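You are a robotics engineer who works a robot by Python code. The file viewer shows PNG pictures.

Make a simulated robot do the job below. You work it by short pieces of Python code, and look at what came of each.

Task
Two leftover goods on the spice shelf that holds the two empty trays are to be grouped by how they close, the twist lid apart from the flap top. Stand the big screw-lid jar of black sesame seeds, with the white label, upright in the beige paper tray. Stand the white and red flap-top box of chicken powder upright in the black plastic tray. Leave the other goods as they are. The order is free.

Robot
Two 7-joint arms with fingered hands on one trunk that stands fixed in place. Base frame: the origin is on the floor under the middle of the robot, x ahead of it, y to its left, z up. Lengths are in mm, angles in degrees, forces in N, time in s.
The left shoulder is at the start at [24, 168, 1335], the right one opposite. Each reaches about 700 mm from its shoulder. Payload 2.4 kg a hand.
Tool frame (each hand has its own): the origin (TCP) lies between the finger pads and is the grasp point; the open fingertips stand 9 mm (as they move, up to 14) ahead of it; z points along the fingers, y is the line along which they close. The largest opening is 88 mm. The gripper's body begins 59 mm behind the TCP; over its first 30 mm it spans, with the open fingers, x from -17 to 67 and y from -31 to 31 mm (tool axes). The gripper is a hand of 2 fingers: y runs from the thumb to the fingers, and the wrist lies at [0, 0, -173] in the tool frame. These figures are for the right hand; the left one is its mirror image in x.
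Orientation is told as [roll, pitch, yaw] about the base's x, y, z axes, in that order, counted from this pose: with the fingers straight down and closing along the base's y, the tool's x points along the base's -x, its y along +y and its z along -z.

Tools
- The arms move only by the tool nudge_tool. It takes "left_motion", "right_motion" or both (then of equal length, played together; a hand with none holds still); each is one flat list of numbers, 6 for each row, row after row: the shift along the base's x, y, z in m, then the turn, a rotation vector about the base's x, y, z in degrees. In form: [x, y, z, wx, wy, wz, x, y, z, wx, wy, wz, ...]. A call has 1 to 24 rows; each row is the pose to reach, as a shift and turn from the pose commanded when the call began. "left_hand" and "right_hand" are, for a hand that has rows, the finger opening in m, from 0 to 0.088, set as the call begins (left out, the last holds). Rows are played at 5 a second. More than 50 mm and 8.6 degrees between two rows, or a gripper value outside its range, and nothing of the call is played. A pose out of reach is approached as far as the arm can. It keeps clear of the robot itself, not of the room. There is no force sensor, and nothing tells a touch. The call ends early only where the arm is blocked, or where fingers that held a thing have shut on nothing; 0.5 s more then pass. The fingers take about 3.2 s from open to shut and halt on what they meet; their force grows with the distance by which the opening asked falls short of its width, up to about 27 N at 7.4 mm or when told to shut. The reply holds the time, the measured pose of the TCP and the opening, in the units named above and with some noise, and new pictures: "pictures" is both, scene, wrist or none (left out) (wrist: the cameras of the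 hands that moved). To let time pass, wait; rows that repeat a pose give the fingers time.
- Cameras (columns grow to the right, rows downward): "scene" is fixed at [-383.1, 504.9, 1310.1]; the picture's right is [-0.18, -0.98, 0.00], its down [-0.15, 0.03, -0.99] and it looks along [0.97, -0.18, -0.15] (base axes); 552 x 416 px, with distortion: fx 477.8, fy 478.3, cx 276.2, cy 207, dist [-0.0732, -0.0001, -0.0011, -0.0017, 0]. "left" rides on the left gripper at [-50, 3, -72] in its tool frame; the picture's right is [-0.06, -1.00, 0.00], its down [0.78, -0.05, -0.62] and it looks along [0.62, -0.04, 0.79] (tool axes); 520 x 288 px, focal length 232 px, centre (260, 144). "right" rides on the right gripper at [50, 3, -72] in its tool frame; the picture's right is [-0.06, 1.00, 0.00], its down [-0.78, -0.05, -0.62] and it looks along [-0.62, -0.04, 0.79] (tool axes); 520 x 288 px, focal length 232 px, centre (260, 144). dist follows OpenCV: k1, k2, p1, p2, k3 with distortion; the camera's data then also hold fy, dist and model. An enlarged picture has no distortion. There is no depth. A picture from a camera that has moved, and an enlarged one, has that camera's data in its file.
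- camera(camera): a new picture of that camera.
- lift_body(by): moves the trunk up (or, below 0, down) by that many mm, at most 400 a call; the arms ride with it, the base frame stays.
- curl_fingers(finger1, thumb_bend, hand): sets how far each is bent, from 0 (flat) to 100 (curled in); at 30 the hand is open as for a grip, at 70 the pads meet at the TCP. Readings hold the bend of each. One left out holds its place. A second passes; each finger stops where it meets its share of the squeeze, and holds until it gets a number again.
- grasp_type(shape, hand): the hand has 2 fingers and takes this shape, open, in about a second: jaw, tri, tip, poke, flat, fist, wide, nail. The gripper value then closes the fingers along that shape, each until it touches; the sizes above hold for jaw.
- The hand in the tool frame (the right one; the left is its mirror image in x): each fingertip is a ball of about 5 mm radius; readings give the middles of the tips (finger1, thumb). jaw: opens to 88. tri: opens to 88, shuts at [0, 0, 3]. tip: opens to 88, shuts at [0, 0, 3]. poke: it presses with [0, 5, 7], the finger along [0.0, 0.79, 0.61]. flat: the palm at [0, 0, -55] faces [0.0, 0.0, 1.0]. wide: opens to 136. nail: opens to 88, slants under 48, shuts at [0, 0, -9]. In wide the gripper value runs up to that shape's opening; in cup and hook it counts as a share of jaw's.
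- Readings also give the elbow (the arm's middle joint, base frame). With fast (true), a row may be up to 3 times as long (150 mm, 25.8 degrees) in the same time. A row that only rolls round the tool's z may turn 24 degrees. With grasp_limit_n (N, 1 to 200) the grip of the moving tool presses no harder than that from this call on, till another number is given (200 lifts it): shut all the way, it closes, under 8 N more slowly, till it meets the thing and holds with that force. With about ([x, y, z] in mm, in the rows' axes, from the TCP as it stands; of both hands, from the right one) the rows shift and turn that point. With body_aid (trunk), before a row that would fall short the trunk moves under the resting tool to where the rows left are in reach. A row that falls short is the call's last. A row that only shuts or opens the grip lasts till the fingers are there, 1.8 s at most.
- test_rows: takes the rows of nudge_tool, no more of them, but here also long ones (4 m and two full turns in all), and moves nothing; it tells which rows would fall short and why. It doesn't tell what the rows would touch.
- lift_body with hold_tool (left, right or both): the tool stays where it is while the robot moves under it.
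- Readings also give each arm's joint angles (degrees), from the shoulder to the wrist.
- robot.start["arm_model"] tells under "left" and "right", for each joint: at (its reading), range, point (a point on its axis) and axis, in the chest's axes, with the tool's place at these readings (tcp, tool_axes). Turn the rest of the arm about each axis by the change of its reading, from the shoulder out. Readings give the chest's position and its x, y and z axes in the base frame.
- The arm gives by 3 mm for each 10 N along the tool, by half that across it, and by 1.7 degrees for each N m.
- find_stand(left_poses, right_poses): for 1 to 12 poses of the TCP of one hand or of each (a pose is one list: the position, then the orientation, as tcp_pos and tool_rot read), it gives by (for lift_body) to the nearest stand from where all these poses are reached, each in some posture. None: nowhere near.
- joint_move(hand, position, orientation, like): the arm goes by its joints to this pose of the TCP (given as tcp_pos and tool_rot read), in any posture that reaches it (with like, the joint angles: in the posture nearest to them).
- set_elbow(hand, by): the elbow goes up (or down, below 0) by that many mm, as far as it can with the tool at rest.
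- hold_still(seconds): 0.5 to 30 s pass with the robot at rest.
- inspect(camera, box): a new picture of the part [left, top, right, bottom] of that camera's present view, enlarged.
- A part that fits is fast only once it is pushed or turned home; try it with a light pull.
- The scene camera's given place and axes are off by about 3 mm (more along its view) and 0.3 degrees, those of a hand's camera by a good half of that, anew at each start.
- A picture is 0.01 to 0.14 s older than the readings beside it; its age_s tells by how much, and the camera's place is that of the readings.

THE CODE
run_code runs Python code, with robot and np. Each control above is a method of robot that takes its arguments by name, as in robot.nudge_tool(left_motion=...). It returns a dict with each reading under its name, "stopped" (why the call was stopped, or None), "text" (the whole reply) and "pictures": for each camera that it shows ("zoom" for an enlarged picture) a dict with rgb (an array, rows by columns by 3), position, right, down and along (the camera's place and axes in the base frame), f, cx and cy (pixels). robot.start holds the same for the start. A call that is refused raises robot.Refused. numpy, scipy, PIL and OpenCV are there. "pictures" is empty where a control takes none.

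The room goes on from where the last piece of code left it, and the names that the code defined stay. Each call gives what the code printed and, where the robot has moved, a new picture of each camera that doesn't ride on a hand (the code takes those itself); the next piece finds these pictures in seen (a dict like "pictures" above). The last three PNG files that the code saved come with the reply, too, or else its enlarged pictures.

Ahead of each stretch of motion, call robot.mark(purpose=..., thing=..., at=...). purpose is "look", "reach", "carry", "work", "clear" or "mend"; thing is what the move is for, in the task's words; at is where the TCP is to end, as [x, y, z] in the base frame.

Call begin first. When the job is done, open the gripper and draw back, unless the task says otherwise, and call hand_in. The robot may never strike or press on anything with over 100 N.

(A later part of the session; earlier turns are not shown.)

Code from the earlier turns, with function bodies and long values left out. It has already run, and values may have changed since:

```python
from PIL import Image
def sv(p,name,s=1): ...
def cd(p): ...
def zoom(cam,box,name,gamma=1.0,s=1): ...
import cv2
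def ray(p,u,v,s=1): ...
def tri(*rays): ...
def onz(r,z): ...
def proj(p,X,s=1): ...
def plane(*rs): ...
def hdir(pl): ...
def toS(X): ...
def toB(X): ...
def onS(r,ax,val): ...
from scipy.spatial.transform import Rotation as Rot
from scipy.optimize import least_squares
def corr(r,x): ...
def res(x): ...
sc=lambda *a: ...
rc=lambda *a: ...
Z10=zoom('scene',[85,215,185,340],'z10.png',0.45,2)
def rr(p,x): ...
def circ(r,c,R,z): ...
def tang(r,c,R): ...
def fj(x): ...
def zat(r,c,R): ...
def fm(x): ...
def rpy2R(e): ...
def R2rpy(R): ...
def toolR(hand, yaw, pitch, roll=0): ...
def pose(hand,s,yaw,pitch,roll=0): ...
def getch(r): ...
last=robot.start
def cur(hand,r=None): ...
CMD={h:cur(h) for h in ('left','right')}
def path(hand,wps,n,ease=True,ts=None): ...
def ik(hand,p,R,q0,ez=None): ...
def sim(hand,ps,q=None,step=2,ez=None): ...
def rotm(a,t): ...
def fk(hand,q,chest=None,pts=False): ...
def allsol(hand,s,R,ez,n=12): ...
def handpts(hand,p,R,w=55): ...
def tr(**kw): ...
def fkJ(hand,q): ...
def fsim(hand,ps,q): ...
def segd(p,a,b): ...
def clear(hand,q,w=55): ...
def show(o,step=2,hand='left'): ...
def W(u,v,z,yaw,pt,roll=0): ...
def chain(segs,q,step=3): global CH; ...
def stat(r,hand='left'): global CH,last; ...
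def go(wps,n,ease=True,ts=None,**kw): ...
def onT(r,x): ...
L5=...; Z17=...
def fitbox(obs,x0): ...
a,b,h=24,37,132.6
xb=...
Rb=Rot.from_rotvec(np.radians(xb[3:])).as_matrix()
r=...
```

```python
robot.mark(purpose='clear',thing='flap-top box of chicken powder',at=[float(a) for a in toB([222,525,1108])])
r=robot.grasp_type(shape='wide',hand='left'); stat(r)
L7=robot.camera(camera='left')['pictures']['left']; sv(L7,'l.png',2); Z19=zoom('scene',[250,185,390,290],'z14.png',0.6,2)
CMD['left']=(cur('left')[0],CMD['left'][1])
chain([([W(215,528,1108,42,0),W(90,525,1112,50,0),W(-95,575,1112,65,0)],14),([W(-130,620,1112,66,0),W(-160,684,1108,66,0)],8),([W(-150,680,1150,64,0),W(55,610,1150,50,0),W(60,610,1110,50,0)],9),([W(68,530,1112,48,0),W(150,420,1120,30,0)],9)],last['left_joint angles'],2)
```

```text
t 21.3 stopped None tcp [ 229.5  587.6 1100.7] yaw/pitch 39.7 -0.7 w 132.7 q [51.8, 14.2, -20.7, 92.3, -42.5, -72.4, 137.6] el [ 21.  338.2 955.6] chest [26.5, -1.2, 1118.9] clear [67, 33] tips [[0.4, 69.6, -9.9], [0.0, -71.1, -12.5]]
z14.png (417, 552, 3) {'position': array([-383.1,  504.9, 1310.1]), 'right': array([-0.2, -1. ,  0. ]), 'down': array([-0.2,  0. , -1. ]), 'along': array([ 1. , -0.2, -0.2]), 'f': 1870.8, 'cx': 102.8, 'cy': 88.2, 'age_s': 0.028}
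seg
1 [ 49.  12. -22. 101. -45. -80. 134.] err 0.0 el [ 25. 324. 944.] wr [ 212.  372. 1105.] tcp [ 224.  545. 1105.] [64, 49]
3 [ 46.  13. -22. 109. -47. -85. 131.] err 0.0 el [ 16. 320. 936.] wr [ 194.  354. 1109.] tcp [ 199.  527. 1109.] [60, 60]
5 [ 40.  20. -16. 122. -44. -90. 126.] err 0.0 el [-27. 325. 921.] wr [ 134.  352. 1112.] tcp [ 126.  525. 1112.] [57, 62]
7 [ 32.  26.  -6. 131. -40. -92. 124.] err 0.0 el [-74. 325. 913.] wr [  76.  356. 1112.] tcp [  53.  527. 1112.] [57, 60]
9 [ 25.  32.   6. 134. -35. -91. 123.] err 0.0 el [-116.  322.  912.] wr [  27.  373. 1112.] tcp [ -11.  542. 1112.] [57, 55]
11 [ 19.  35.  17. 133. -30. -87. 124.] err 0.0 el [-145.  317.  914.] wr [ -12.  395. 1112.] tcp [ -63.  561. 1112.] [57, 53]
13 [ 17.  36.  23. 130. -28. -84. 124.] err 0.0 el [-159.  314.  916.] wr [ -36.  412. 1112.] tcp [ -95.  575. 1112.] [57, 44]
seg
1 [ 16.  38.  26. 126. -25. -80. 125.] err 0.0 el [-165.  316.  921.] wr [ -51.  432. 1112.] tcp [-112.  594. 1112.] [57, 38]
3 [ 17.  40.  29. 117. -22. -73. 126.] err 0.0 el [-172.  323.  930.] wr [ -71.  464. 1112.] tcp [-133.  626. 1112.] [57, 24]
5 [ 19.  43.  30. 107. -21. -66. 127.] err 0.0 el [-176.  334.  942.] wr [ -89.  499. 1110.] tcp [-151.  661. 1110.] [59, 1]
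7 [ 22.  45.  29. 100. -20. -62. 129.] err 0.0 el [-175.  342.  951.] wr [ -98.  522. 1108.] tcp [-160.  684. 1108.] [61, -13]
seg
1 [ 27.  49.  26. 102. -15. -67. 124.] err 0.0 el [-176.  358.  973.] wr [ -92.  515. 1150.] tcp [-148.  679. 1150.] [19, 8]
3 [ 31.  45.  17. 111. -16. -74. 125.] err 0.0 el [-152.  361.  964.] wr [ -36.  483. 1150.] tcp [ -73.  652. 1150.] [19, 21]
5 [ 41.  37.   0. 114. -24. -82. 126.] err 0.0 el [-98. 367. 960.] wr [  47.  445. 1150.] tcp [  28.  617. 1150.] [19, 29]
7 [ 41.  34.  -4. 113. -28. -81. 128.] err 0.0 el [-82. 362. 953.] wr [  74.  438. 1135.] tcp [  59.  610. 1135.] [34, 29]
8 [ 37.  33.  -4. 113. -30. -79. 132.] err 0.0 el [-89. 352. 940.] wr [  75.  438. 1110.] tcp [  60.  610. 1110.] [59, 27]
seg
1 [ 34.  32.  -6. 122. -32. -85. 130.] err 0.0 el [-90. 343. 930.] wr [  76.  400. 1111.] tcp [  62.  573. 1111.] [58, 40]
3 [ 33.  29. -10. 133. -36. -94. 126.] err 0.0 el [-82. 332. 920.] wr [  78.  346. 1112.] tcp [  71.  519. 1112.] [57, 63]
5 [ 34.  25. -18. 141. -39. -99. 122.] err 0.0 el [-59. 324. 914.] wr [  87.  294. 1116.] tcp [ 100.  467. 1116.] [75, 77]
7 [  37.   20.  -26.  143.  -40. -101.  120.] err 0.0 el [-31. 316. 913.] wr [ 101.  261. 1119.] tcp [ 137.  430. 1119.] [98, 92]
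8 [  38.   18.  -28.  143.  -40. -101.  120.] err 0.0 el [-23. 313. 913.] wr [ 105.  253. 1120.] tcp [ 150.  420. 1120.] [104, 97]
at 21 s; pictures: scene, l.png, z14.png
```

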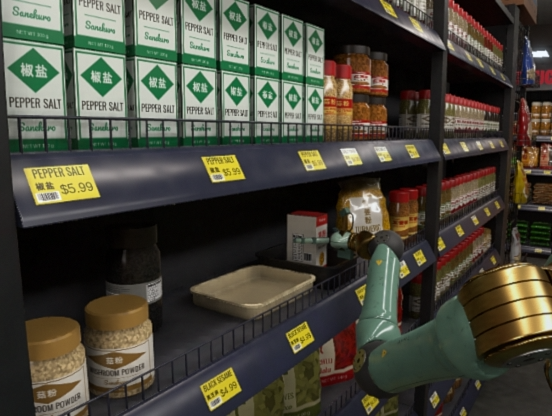

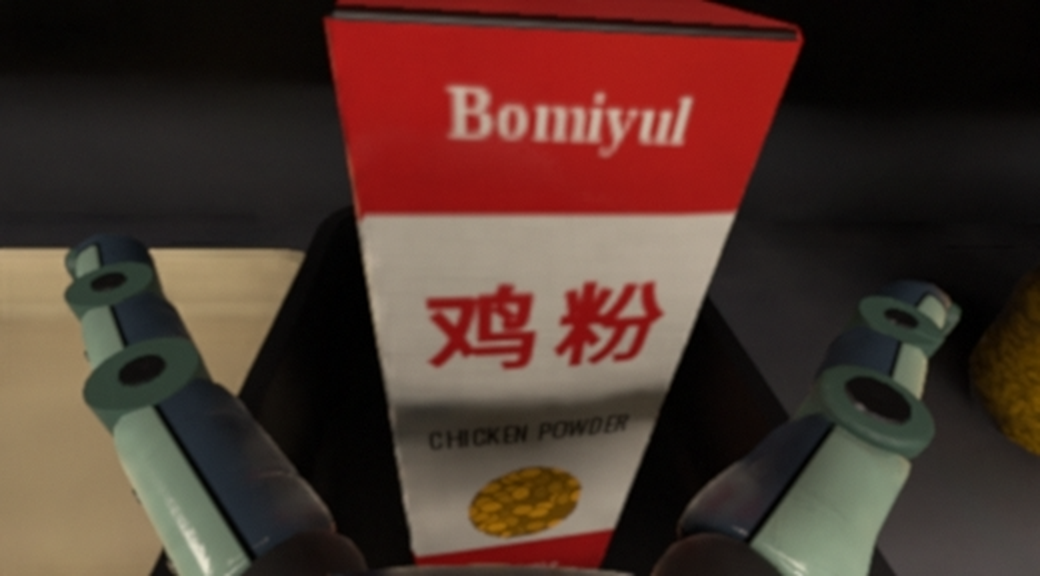

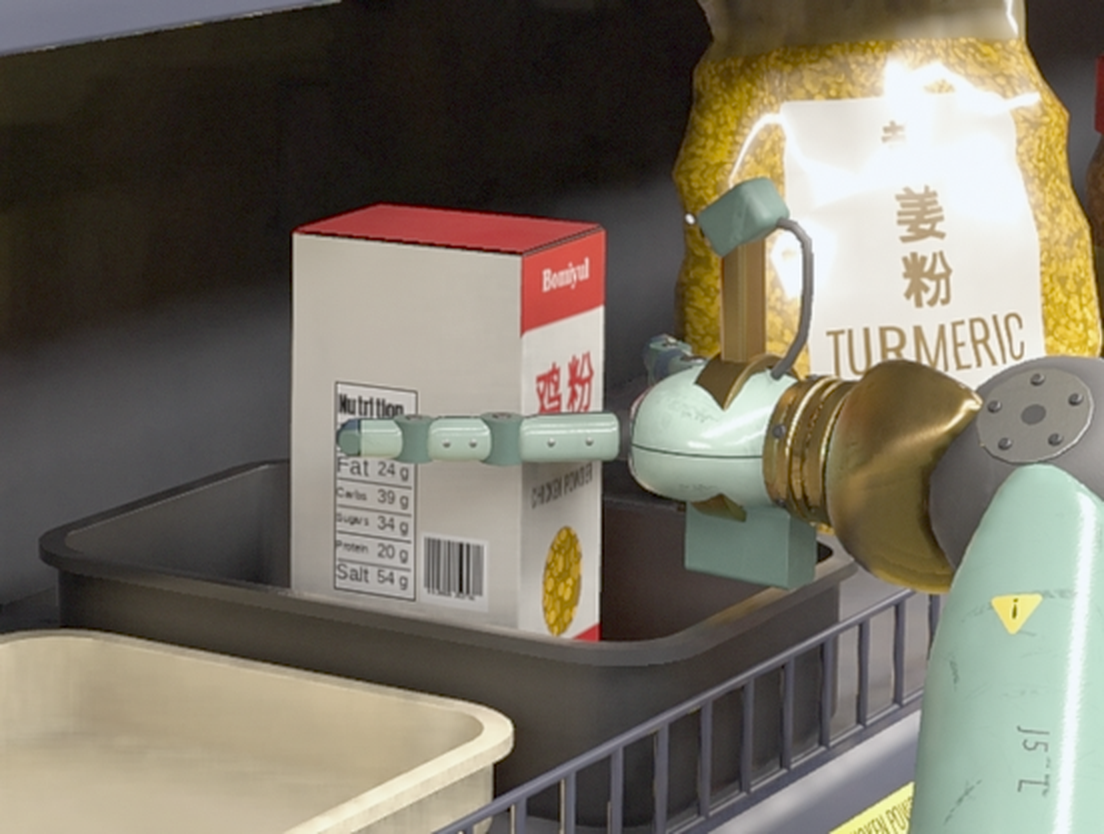

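```python
chain([([W(215,528,1108,42,0),W(90,528,1112,50,0),W(-105,570,1112,65,1)],14),120,([W(-135,620,1110,65,1),W(-160,684,1108,65,1)],8),([W(-150,680,1150,64,1),W(55,610,1150,45,1),W(60,610,1110,45,1)],9),([W(62,530,1112,45,1),W(110,420,1120,30,1)],9)],last['left_joint angles'],4)
robot.mark(purpose='reach',thing='screw-lid jar of black sesame seeds',at=[float(a) for a in toB([-160,684,1108])])
r=go([W(215,528,1108,42,0),W(90,528,1112,50,0),W(-105,570,1112,65,1)],15,pictures='wrist')
if r:
    L8=robot.camera(camera='left')['pictures']['left']; Image.fromarray((255*(L8['rgb']/255.)**0.55).astype(np.uint8)).resize((1040,576),Image.LANCZOS).save('l.png'); Z20=zoom('scene',[85,215,185,340],'z10.png',0.45,2)
```

```text
seg
3 [ 46.  13. -22. 109. -47. -85. 131.] err 0.0 el [ 15. 321. 936.] wr [ 193.  355. 1109.] tcp [ 198.  528. 1109.] [60, 59]
7 [ 32.  27.  -5. 131. -40. -92. 124.] err 0.0 el [-77. 325. 914.] wr [  72.  359. 1112.] tcp [  49.  530. 1112.] [57, 59]
11 [ 18.  35.  19. 134. -28. -88. 123.] err 0.0 el [-149.  314.  914.] wr [ -20.  393. 1114.] tcp [ -71.  559. 1112.] [56, 55]
13 [ 15.  36.  26. 132. -25. -85. 123.] err 0.0 el [-163.  311.  915.] wr [ -46.  407. 1115.] tcp [-105.  570. 1112.] [55, 48]
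lift
0 [ -2.  23.  25. 125. -41. -65. 141.] err 0.0 el [-172.  228.  993.] wr [ -46.  407. 1115.] tcp [-105.  570. 1112.] [55, 48]
seg
3 [  2.  30.  29. 111. -35. -57. 143.] err 0.0 el [-182.  258. 1010.] wr [ -78.  462. 1113.] tcp [-137.  625. 1110.] [58, 36]
7 [  9.  37.  29.  94. -33. -48. 146.] err 0.0 el [-180.  297. 1031.] wr [-101.  521. 1111.] tcp [-160.  684. 1108.] [59, 12]
seg
3 [ 13.  36.  20. 108. -27. -59. 139.] err 0.0 el [-166.  304. 1031.] wr [ -39.  482. 1153.] tcp [ -73.  652. 1150.] [17, 53]
7 [ 20.  27.   2. 111. -35. -62. 139.] err 0.0 el [-110.  299. 1014.] wr [  59.  437. 1138.] tcp [  59.  610. 1135.] [32, 61]
8 [ 18.  26.   2. 109. -39. -59. 143.] err 0.0 el [-112.  288. 1007.] wr [  60.  437. 1113.] tcp [  60.  610. 1110.] [57, 36]
seg
3 [  8.  20.  -2. 127. -46. -69. 139.] err 0.0 el [-122.  241.  986.] wr [  62.  352. 1115.] tcp [  62.  525. 1112.] [56, 65]
7 [  1.  16. -15. 142. -51. -71. 135.] err 0.0 el [-130.  201.  975.] wr [  65.  262. 1122.] tcp [ 102.  431. 1119.] [95, 91]
8 [  1.  16. -17. 143. -51. -70. 134.] err 0.0 el [-130.  198.  975.] wr [  65.  253. 1123.] tcp [ 110.  420. 1120.] [103, 97]
t 24.8 stopped None tcp [-107.7  569.3 1110.2] yaw/pitch 65.0 0.9 w 136.0 q [13.8, 37.0, 26.2, 132.7, -25.3, -85.4, 123.7] el [-172.9  310.2  914.2] chest [24.6, 0.6, 1120.7] clear [54, 52] tips [[0.0, 73.3, -12.3], [-0.1, -72.3, -13.8]]
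z10.png (417, 552, 3) {'position': array([-383.1,  504.9, 1310.1]), 'right': array([-0.2, -1. ,  0. ]), 'down': array([-0.2,  0. , -1. ]), 'along': array([ 1. , -0.2, -0.2]), 'f': 1565.5, 'cx': 744.0, 'cy': -26.3, 'age_s': 0.024}
at 25 s; pictures: scene, l.png, z10.png
```

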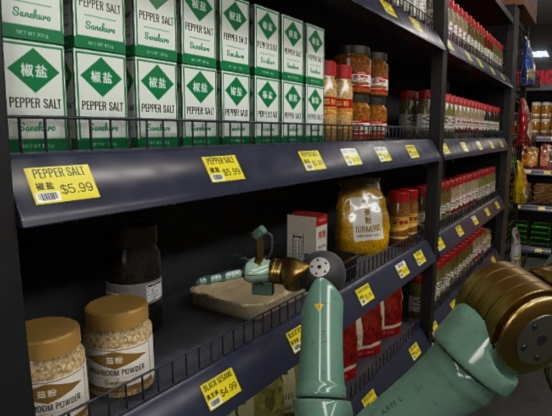

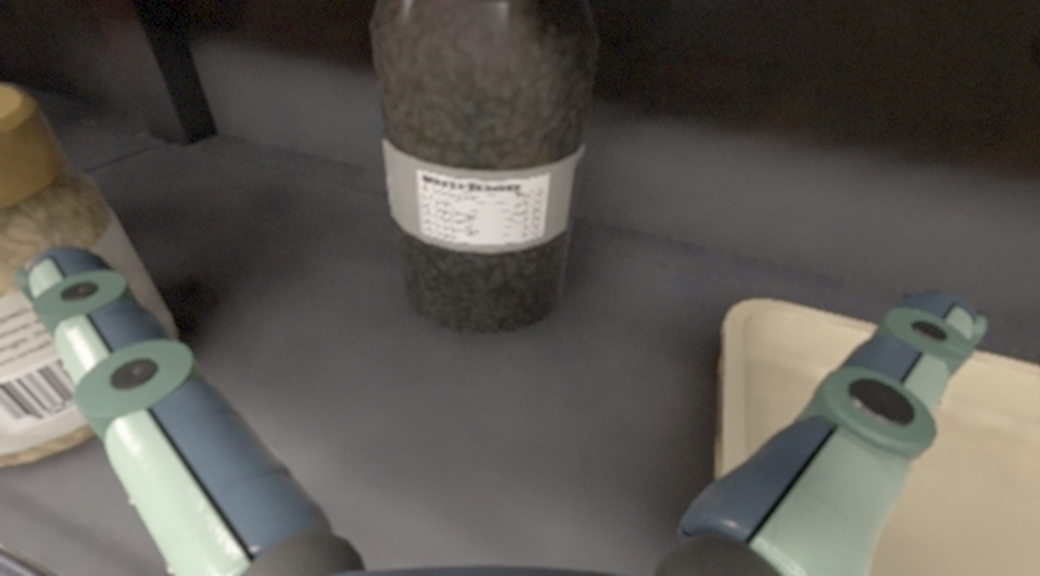

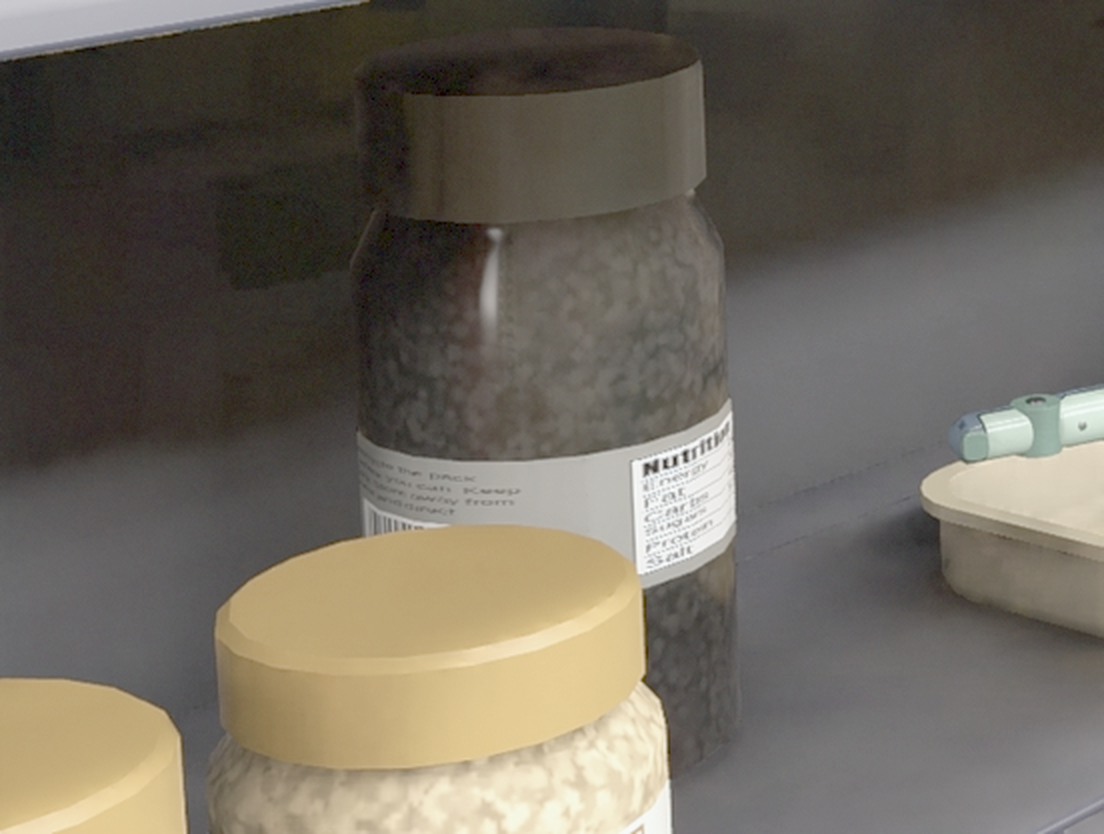

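```python
def fj2(x):
    c=x[:2]
    return [tang(sc(Z10,*p,2),c,x[2]) for p in [(352,290),(357,440),(361,520),(724,270),(733,420),(741,680)]]+[tang(ray(L8,*p,2),c,x[2]) for p in [(371,35),(384,142),(391,205),(598,45),(584,148),(572,215)]]
o=least_squares(fj2,[-160,684,42]); print(o.x,o.fun); J2=o.x
print('foot z',zat(ray(L8,485,333,2),J2[:2],J2[2]-2),'nutr corner',[toS(a) if i==0 else a for i,a in enumerate(tri(ray(L8,417,169,2),sc(Z10,631,460,2)))])
print('beige',[onS(ray(L8,*p,2),2,1035) for p in [(715,470),(721,335),(760,298),(1035,366)]])
r=robot.lift_body(by=160,hold_tool='left'); stat(r); print(r['right_tcp_pos'],r['right_elbow'])
CMD['left']=(cur('left')[0],CMD['left'][1])
chain([([W(-135,620,1110,65,1),W(-160,684,1108,65,1)],8),([W(-150,680,1150,64,1),W(55,610,1150,45,1),W(60,610,1110,45,1)],9),([W(62,530,1112,45,1),W(90,430,1120,35,1)],9)],last['left_joint angles'],4)
```

```text
[-163.2  680.2   42. ] [-0.2  0.6  0.7  0.3  1.   0.5 -0.7 -0.5 -0.1 -0.6 -0.  -0.9]
foot z [-146.4  643.9 1010.5] nutr corner [array([-172.3,  639.5, 1087.4]), array([0., 0.])]
beige [array([ -50.,  595., 1035.]), array([ -49.7,  657.8, 1035. ]), array([ -33.6,  690.3, 1035. ]), array([  69.3,  690.9, 1035. ])]
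t 27.6 stopped None tcp [-106.9  571.6 1109.5] yaw/pitch 65.1 0.9 w 136.0 q [-5.7, 21.2, 21.4, 117.2, -48.2, -60.4, 149.7] el [-179.9  211.6 1029.7] chest [9.1, -0.2, 1277.6] clear [56, 50] tips [[0.0, 73.3, -12.3], [-0.1, -72.3, -13.8]]
[329.9, -200.3, 1064.6] [161.6, -383.1, 1188.6]
seg
3 [ -0.  28.  25. 103. -43. -53. 152.] err 0.0 el [-185.  246. 1045.] wr [ -79.  463. 1113.] tcp [-138.  626. 1110.] [57, 36]
7 [  8.  35.  24.  85. -43. -44. 156.] err 0.0 el [-179.  287. 1067.] wr [-101.  521. 1111.] tcp [-160.  684. 1108.] [59, 19]
seg
3 [ 10.  33.  16. 101. -35. -54. 146.] err 0.0 el [-168.  287. 1063.] wr [ -39.  482. 1153.] tcp [ -73.  652. 1150.] [17, 62]
7 [ 17.  24.   1. 103. -42. -56. 146.] err 0.0 el [-112.  277. 1047.] wr [  59.  437. 1138.] tcp [  59.  610. 1135.] [32, 61]
8 [ 15.  22.   1.  99. -47. -52. 150.] err 0.0 el [-112.  269. 1041.] wr [  60.  437. 1113.] tcp [  60.  610. 1110.] [57, 36]
seg
3 [  5.  17.  -2. 117. -52. -61. 147.] err 0.0 el [-126.  221. 1021.] wr [  62.  358. 1115.] tcp [  62.  531. 1112.] [56, 61]
7 [ -5.  13. -12. 132. -57. -64. 143.] err 0.0 el [-143.  173. 1012.] wr [  60.  270. 1122.] tcp [  85.  441. 1119.] [89, 88]
8 [ -6.  13. -14. 134. -57. -64. 143.] err 0.0 el [-146.  168. 1012.] wr [  60.  260. 1123.] tcp [  90.  430. 1120.] [97, 94]
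at 28 s; pictures: scene
```

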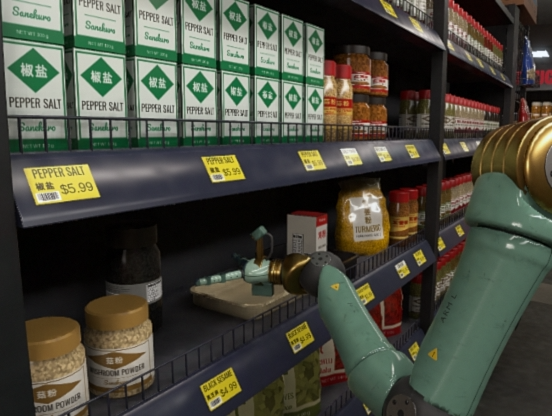

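```python
robot.mark(purpose='reach',thing='screw-lid jar of black sesame seeds',at=[float(a) for a in toB([-164.6,684,1106])])
r=go([W(-141,625,1107,65,1),W(-164.6,684,1106,65,1)],8,left_hand=0.118,pictures='wrist')
def lp(name='l.png',g=0.55):
    p=robot.camera(camera='left')['pictures']['left']; Image.fromarray((255*(p['rgb']/255.)**g).astype(np.uint8)).resize((1040,576),Image.LANCZOS).save(name); return p
if r:
    L9=lp(); Z21=zoom('scene',[85,215,185,340],'z10.png',0.45,2); Z22=zoom('scene',[150,230,350,400],'z11.png',0.6,2)
```

```text
t 30.3 stopped None tcp [-162.6  682.  1107.6] yaw/pitch 65.2 0.8 w 117.8 q [9.0, 30.6, 28.7, 86.7, -43.6, -41.3, 151.5] el [-167.5  278.1 1059.1] chest [10.3, 0.5, 1279.4] clear [59, 19] tips [[-0.1, 62.7, -5.1], [-0.3, -64.4, -6.6]]
z10.png (417, 552, 3) {'position': array([-383.1,  504.9, 1310.1]), 'right': array([-0.2, -1. ,  0. ]), 'down': array([-0.2,  0. , -1. ]), 'along': array([ 1. , -0.2, -0.2]), 'f': 1565.5, 'cx': 744.0, 'cy': -26.3, 'age_s': 0.028}
z11.png (417, 552, 3) {'position': array([-383.1,  504.9, 1310.1]), 'right': array([-0.2, -1. ,  0. ]), 'down': array([-0.2,  0. , -1. ]), 'along': array([ 1. , -0.2, -0.2]), 'f': 1149.1, 'cx': 339.8, 'cy': -55.3, 'age_s': 0.028}
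at 30 s; pictures: scene, l.png, z10.png, z11.png
```

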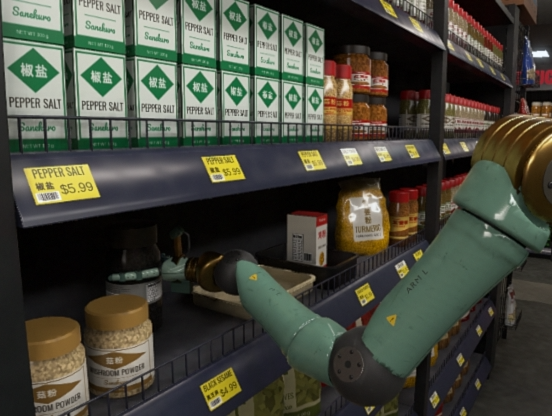

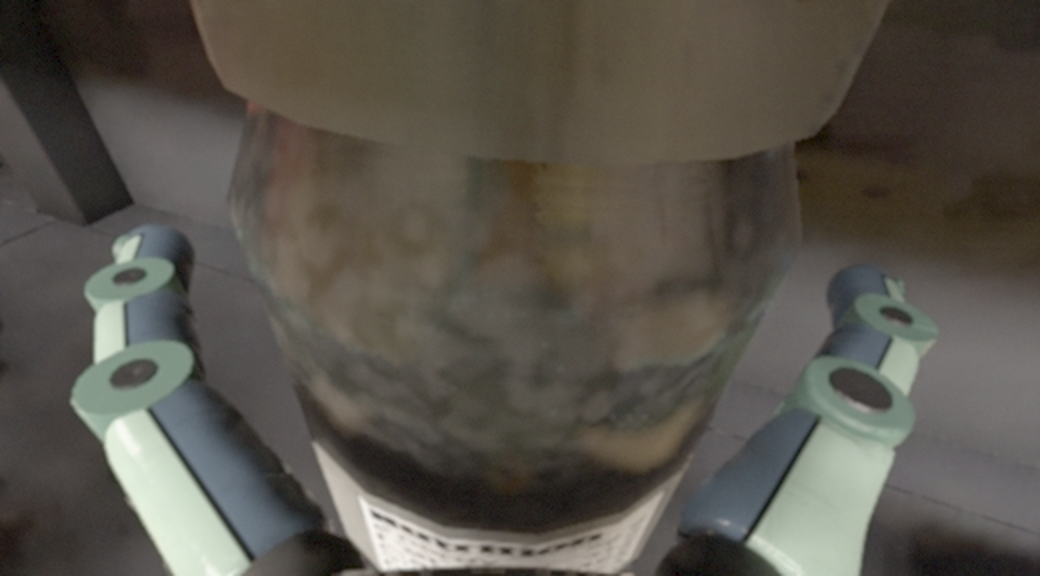

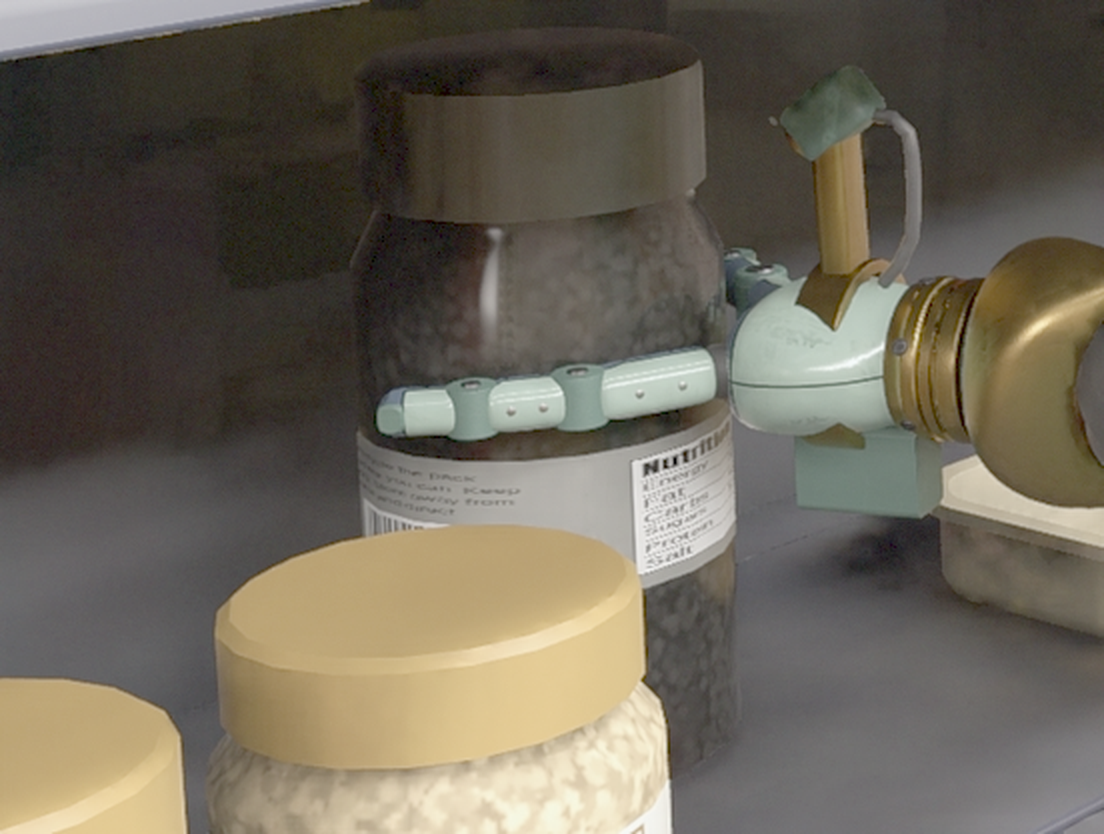

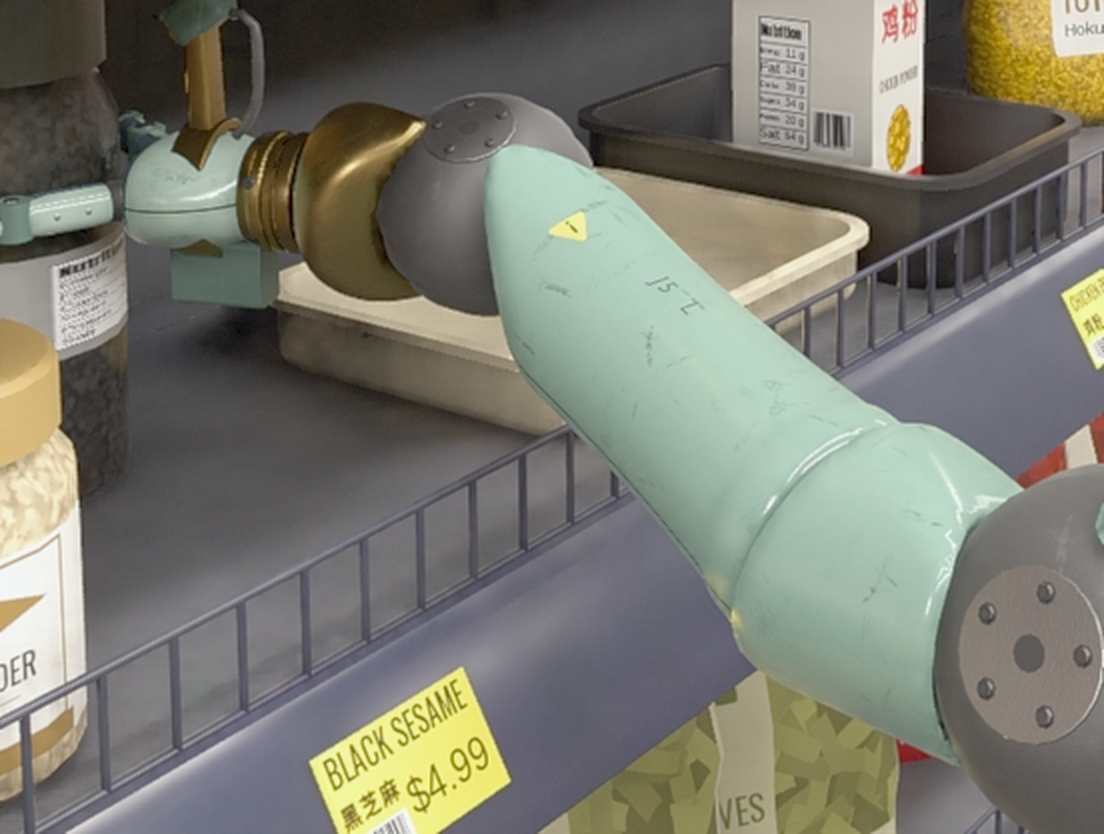

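```python
o=least_squares(lambda c:[tang(ray(L9,*p,2),c,42) for p in [(229,205),(283,360),(314,443),(801,245),(722,395),(692,455)]],[-163,680]); p,R=cur('left'); jt=R.T@(toB([*o.x,1107])-p); print(o.x,o.fun,'in tool',jt)
jt2=R.T@(toB([*J2[:2],1107])-p); print(jt2)
jt=(jt+jt2)/2
tg=toS(p+R@np.array([0,jt[1],np.clip(jt[2]+7,0,6)])); print(tg)
CMD['left']=(p,CMD['left'][1])
r=go([W(tg[0],tg[1],1107,65,1),W(tg[0],tg[1],1107,65,1)],9,ease=False,ts=[0,0.33,1],left_hand=0.0,grasp_limit_n=200,pictures='wrist')
if r:
    L10=lp(); Z23=zoom('scene',[85,215,185,340],'z10.png',0.45,2)
```

```text
[-162.6  683.3] [-0.4  0.1  0.2 -0.1 -0.1  0.2] in tool [ 0.6 -0.4  1.2]
[ 0.6  1.2 -1.5]
[-165.   687.5 1107.5]
t 32.2 stopped None tcp [-165.2  688.6 1107.4] yaw/pitch 65.0 0.7 w 85.1 q [9.9, 31.1, 28.7, 84.8, -43.9, -40.1, 152.0] el [-168.7  284.8 1058.4] chest [10.1, 0.4, 1279.4] clear [60, 17] tips [[0.3, 45.6, 3.5], [-0.1, -50.0, 2.3]]
z10.png (417, 552, 3) {'position': array([-383.1,  504.9, 1310.1]), 'right': array([-0.2, -1. ,  0. ]), 'down': array([-0.2,  0. , -1. ]), 'along': array([ 1. , -0.2, -0.2]), 'f': 1565.5, 'cx': 744.0, 'cy': -26.3, 'age_s': 0.049}
at 32 s; pictures: scene, l.png, z10.png
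```

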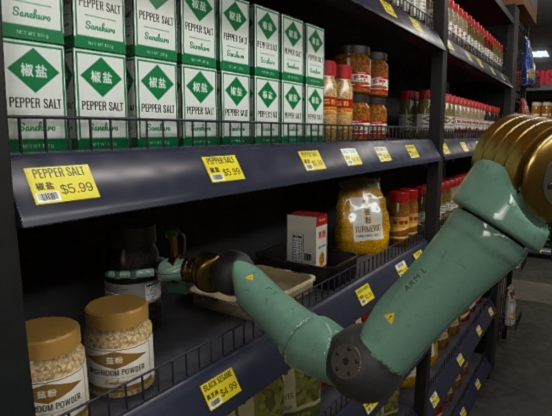

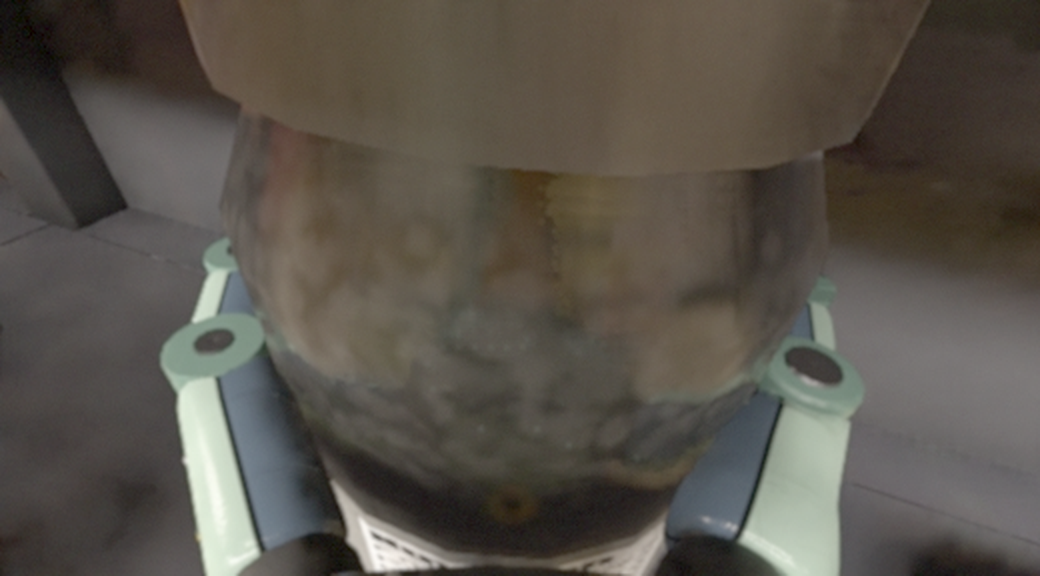

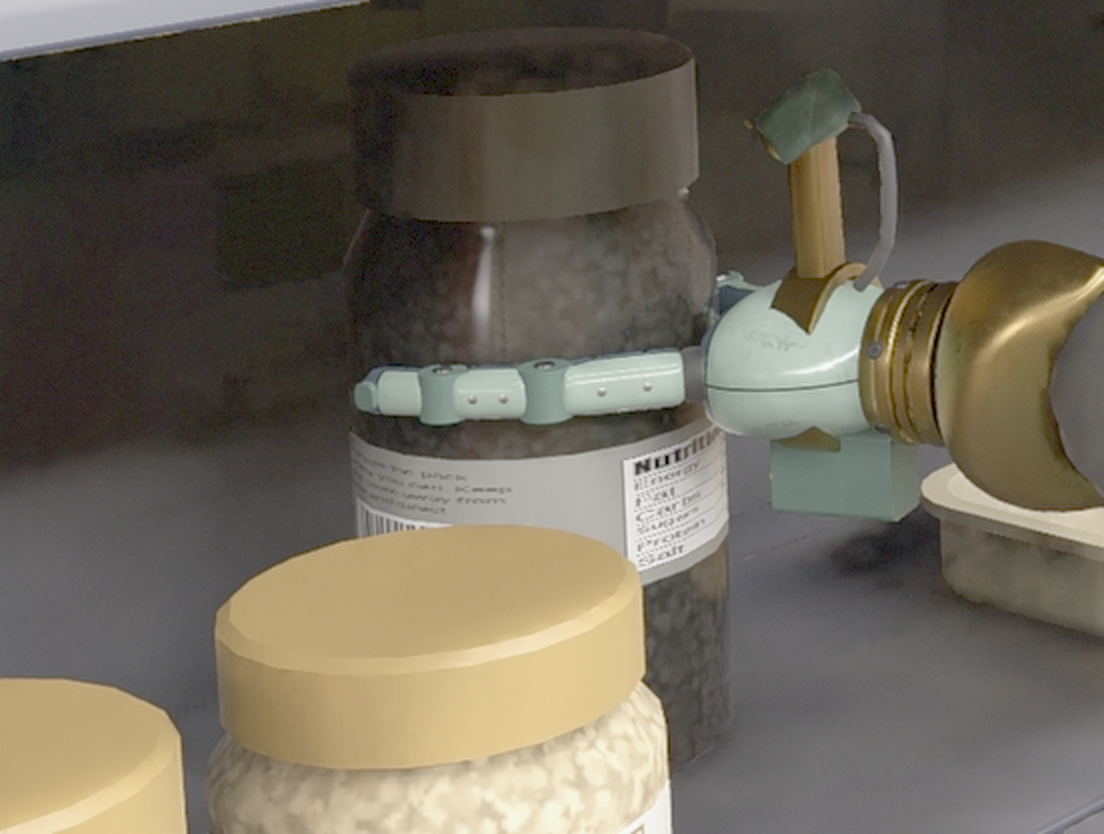

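```python
robot.mark(purpose='carry',thing='screw-lid jar of black sesame seeds',at=[float(a) for a in toB([57,615,1110])])
r=go([W(-163,686,1135,65,0.8),W(-150,680,1153,64,0.5)],6,pictures='wrist')
if r:
    L11=lp(); Z24=zoom('scene',[85,195,215,340],'z10.png',0.45,2)
```

```text
t 33.9 stopped None tcp [-150.3  680.8 1153. ] yaw/pitch 64.0 0.6 w 79.5 q [11.0, 33.0, 27.9, 93.5, -35.6, -47.4, 142.5] el [-169.1  293.9 1069.5] chest [10.4, 1.2, 1280.3] clear [13, 53] tips [[0.0, 42.9, 3.5], [-1.0, -45.1, 4.4]]
z10.png (417, 552, 3) {'position': array([-383.1,  504.9, 1310.1]), 'right': array([-0.2, -1. ,  0. ]), 'down': array([-0.2,  0. , -1. ]), 'along': array([ 1. , -0.2, -0.2]), 'f': 1352.6, 'cx': 637.7, 'cy': 33.9, 'age_s': 0.031}
at 34 s; pictures: scene, l.png, z10.png
```

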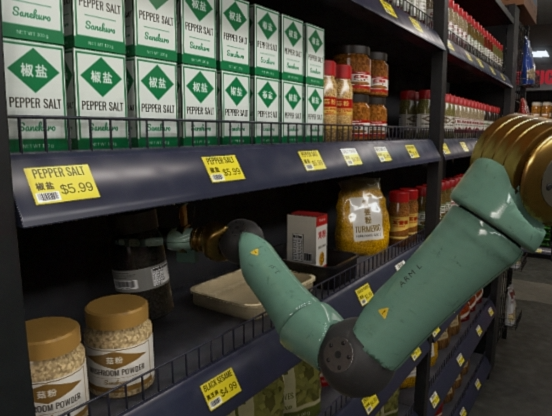

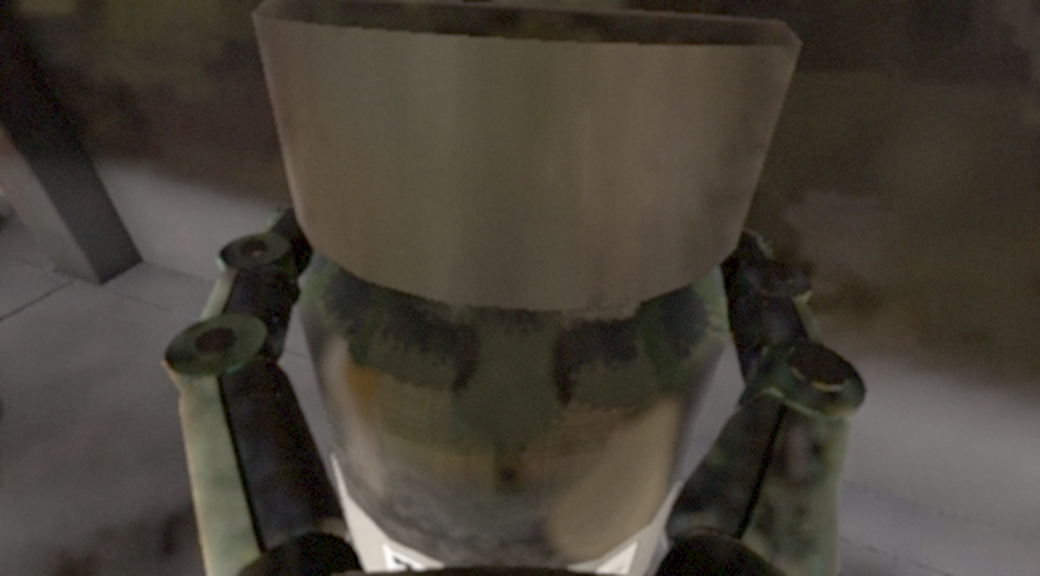

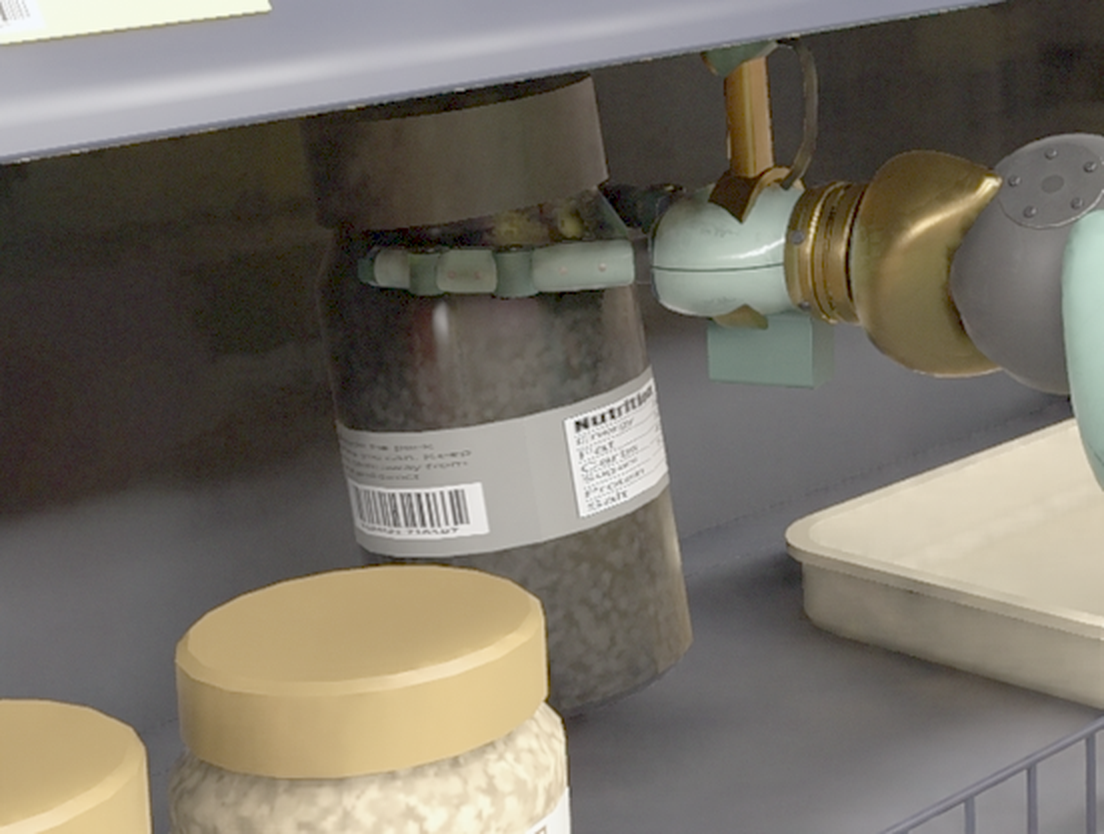

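```python
r=robot.camera(camera='left'); print({k:r[k] for k in r if k in('clock','left_grip_width','left_bend','left_fingertips','left_tcp_pos')}, last['left_bend'])
L12=lp(); Z25=zoom('scene',[85,195,215,340],'z10.png',0.45,2)
def fitjar(tans,circs,x0):
    def f(x):
        ax=Rot.from_rotvec(np.radians([x[3],x[4],0])).apply([0,0,1.]); o=[]
        for r_,R_ in tans:
            n=np.cross(ax,toS(r_[1])); o.append(abs((toS(r_[0])-x[:3])@n)/np.linalg.norm(n)-R_)
        for r_,R_,h_ in circs:
            th=np.linspace(0,2*np.pi,1500); e1=np.cross(ax,[0,1,0]); e1/=np.linalg.norm(e1); e2=np.cross(ax,e1)
            C=x[:3]+h_*ax+R_*(np.outer(np.cos(th),e1)+np.outer(np.sin(th),e2))
            o.append(np.linalg.norm(np.cross(C-toS(r_[0]),toS(r_[1])),axis=1).min())
        return o
    o=least_squares(f,x0,diff_step=1e-4,max_nfev=60); print('jar',o.x,'res',o.fun); return o.x
xj=fitjar([(sc(Z24,*p,2),42) for p in [(335,425),(358,540),(651,365),(690,625)]]+[(sc(Z24,*p,2),38.3) for p in [(592,85),(606,170)]]+[(ray(L11,*p,2),38.3) for p in [(256,30),(295,205),(798,60),(742,235)]]+[(ray(L11,*p,2),42) for p in [(331,455),(678,482)]],
 [(sc(Z24,*p,2),40,0) for p in [(570,715),(640,690)]]+[(sc(Z24,*p,2),38.3,137.5) for p in [(400,228),(520,209)]]+[(ray(L11,540,310,2),38.3,137.5)],[-148,675,1027,-6,-2])
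```

```text
{} [36.0, 34.0]
z10.png (417, 552, 3) {'position': array([-383.1,  504.9, 1310.1]), 'right': array([-0.2, -1. ,  0. ]), 'down': array([-0.2,  0. , -1. ]), 'along': array([ 1. , -0.2, -0.2]), 'f': 1352.6, 'cx': 637.7, 'cy': 33.9, 'age_s': 0.031}
jar [-144.9  673.  1025.6   -6.1   -2.8] res [ 1.2  0.3  0.4  0.3 -0.3 -0.1  0.3  0.2  0.2  0.6 -0.1  0.5  0.   0.   0.   0.2  0.2]
at 34 s; pictures: l.png, z10.png
```

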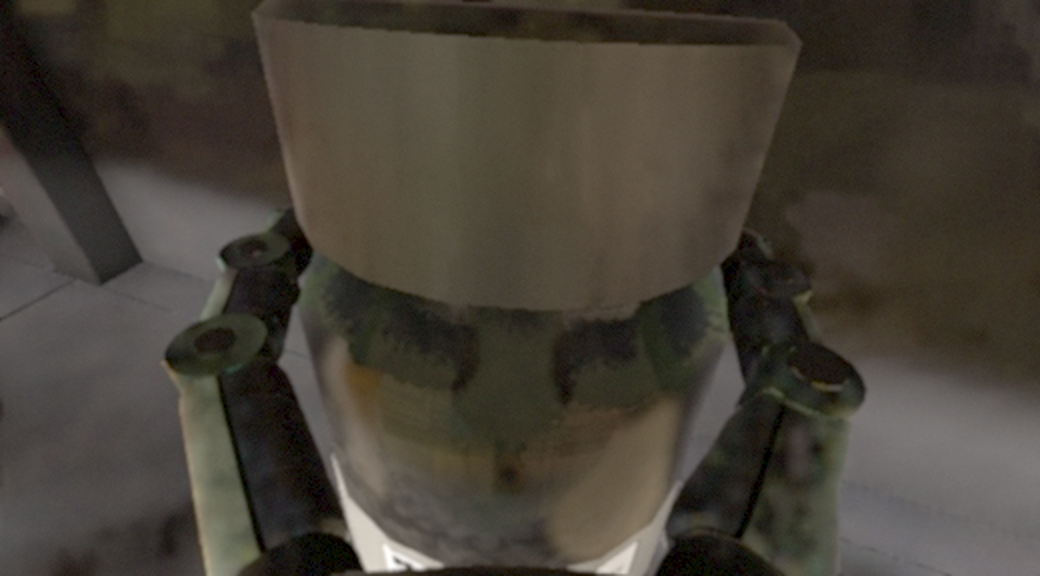

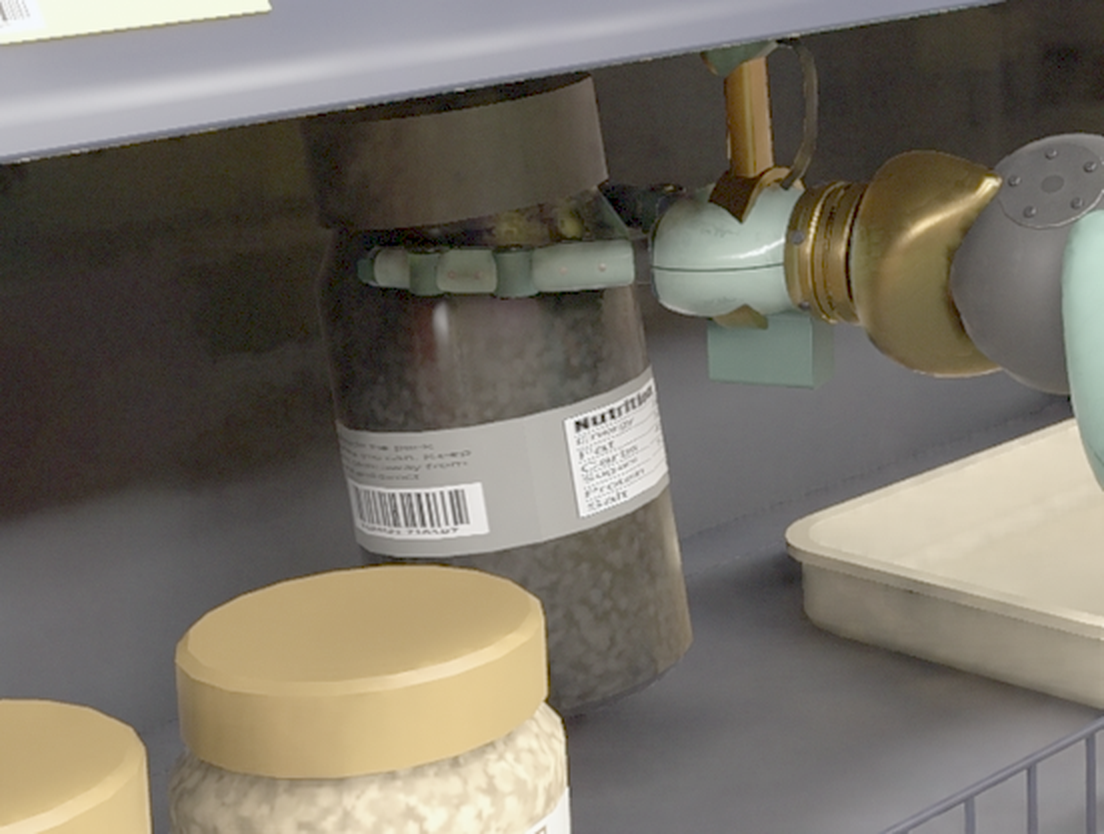

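```python
import time
A=robot.inspect(camera='scene',box=[105,255,185,315]); print(A['text'][:200]); time.sleep(2.0)
B=robot.inspect(camera='scene',box=[105,255,185,315]); print(B['text'][:200])
g=lambda p:cv2.cvtColor(p['rgb'],cv2.COLOR_RGB2GRAY).astype(np.float32)
ga,gb=g(A['pictures']['zoom']),g(B['pictures']['zoom'])
print(cv2.phaseCorrelate(ga[40:250,60:440],gb[40:250,60:440]))
L13=lp(); print(cv2.phaseCorrelate(g(L11)[:200,140:380],g(L13)[:200,140:380]))
Image.fromarray(np.hstack([A['pictures']['zoom']['rgb'],B['pictures']['zoom']['rgb']])).point(lambda v:255*(v/255)**0.5).save('ab.png')
```

```text
6.75 times; it has an f, cx and cy of its own
6.75 times; it has an f, cx and cy of its own
((0.00912659731429244, 0.0033168762817865627), 0.9776222306637117)
((-0.00890478224677338, -0.002931507619834406), 1.0095199534098307)
at 34 s; pictures: l.png, ab.png
```

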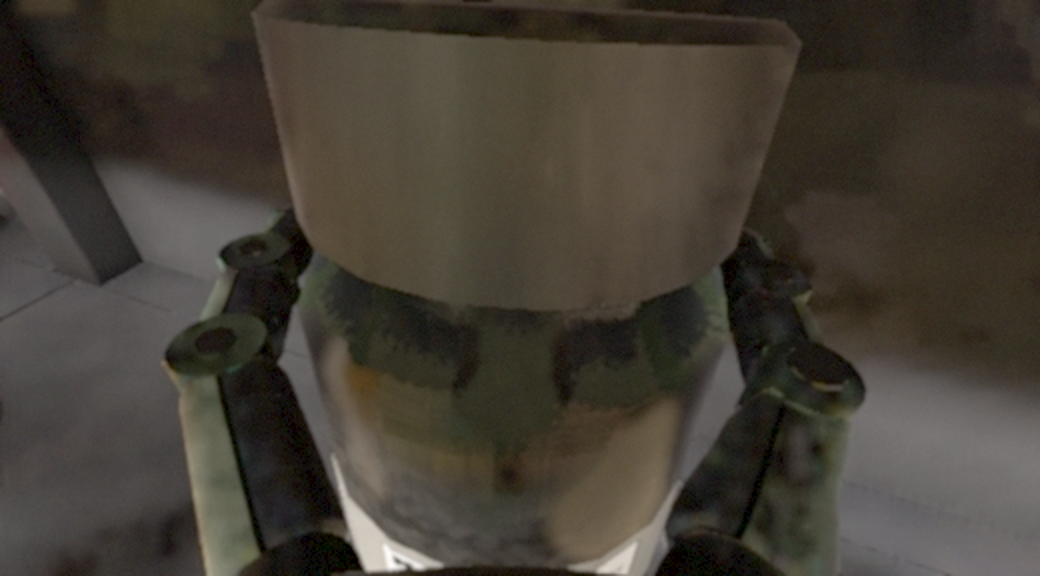

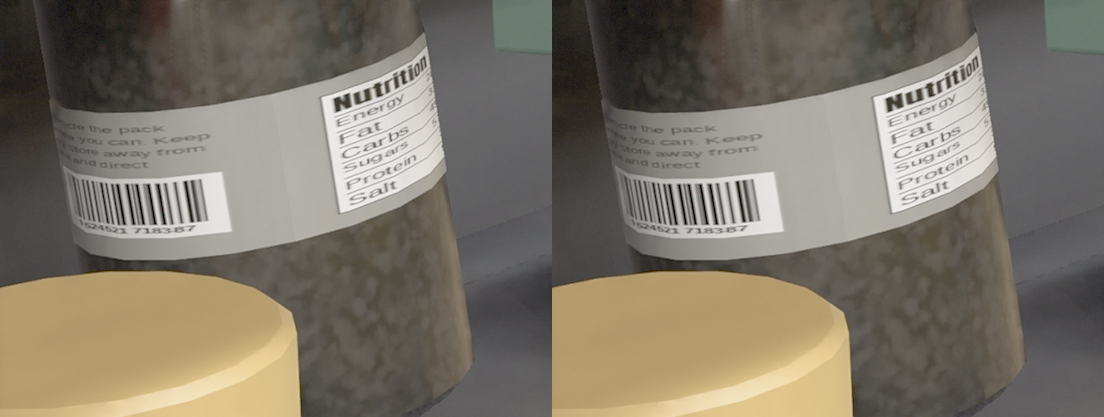

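```python
CMD['left']=(cur('left')[0],CMD['left'][1])
r=go([W(-128,667,1175,61,-6)],7,pictures='wrist')
if r:
    print(r['left_bend']); L14=lp(); Z26=zoom('scene',[100,195,240,340],'z10.png',0.45,2)
```

```text
t 35.7 stopped None tcp [-127.1  667.1 1174.8] yaw/pitch 61.3 -6.1 w 77.5 q [9.5, 31.3, 26.8, 98.5, -41.3, -44.6, 145.5] el [-167.6  284.  1061.2] chest [10.5, 1.1, 1279.8] clear [1, 59] tips [[0.0, 42.9, 3.5], [-0.3, -43.2, 3.2]]
[36.0, 36.0]
z10.png (417, 552, 3) {'position': array([-383.1,  504.9, 1310.1]), 'right': array([-0.2, -1. ,  0. ]), 'down': array([-0.2,  0. , -1. ]), 'along': array([ 1. , -0.2, -0.2]), 'f': 1354.9, 'cx': 580.6, 'cy': 34.0, 'age_s': 0.028}
at 36 s; pictures: scene, l.png, z10.png
```

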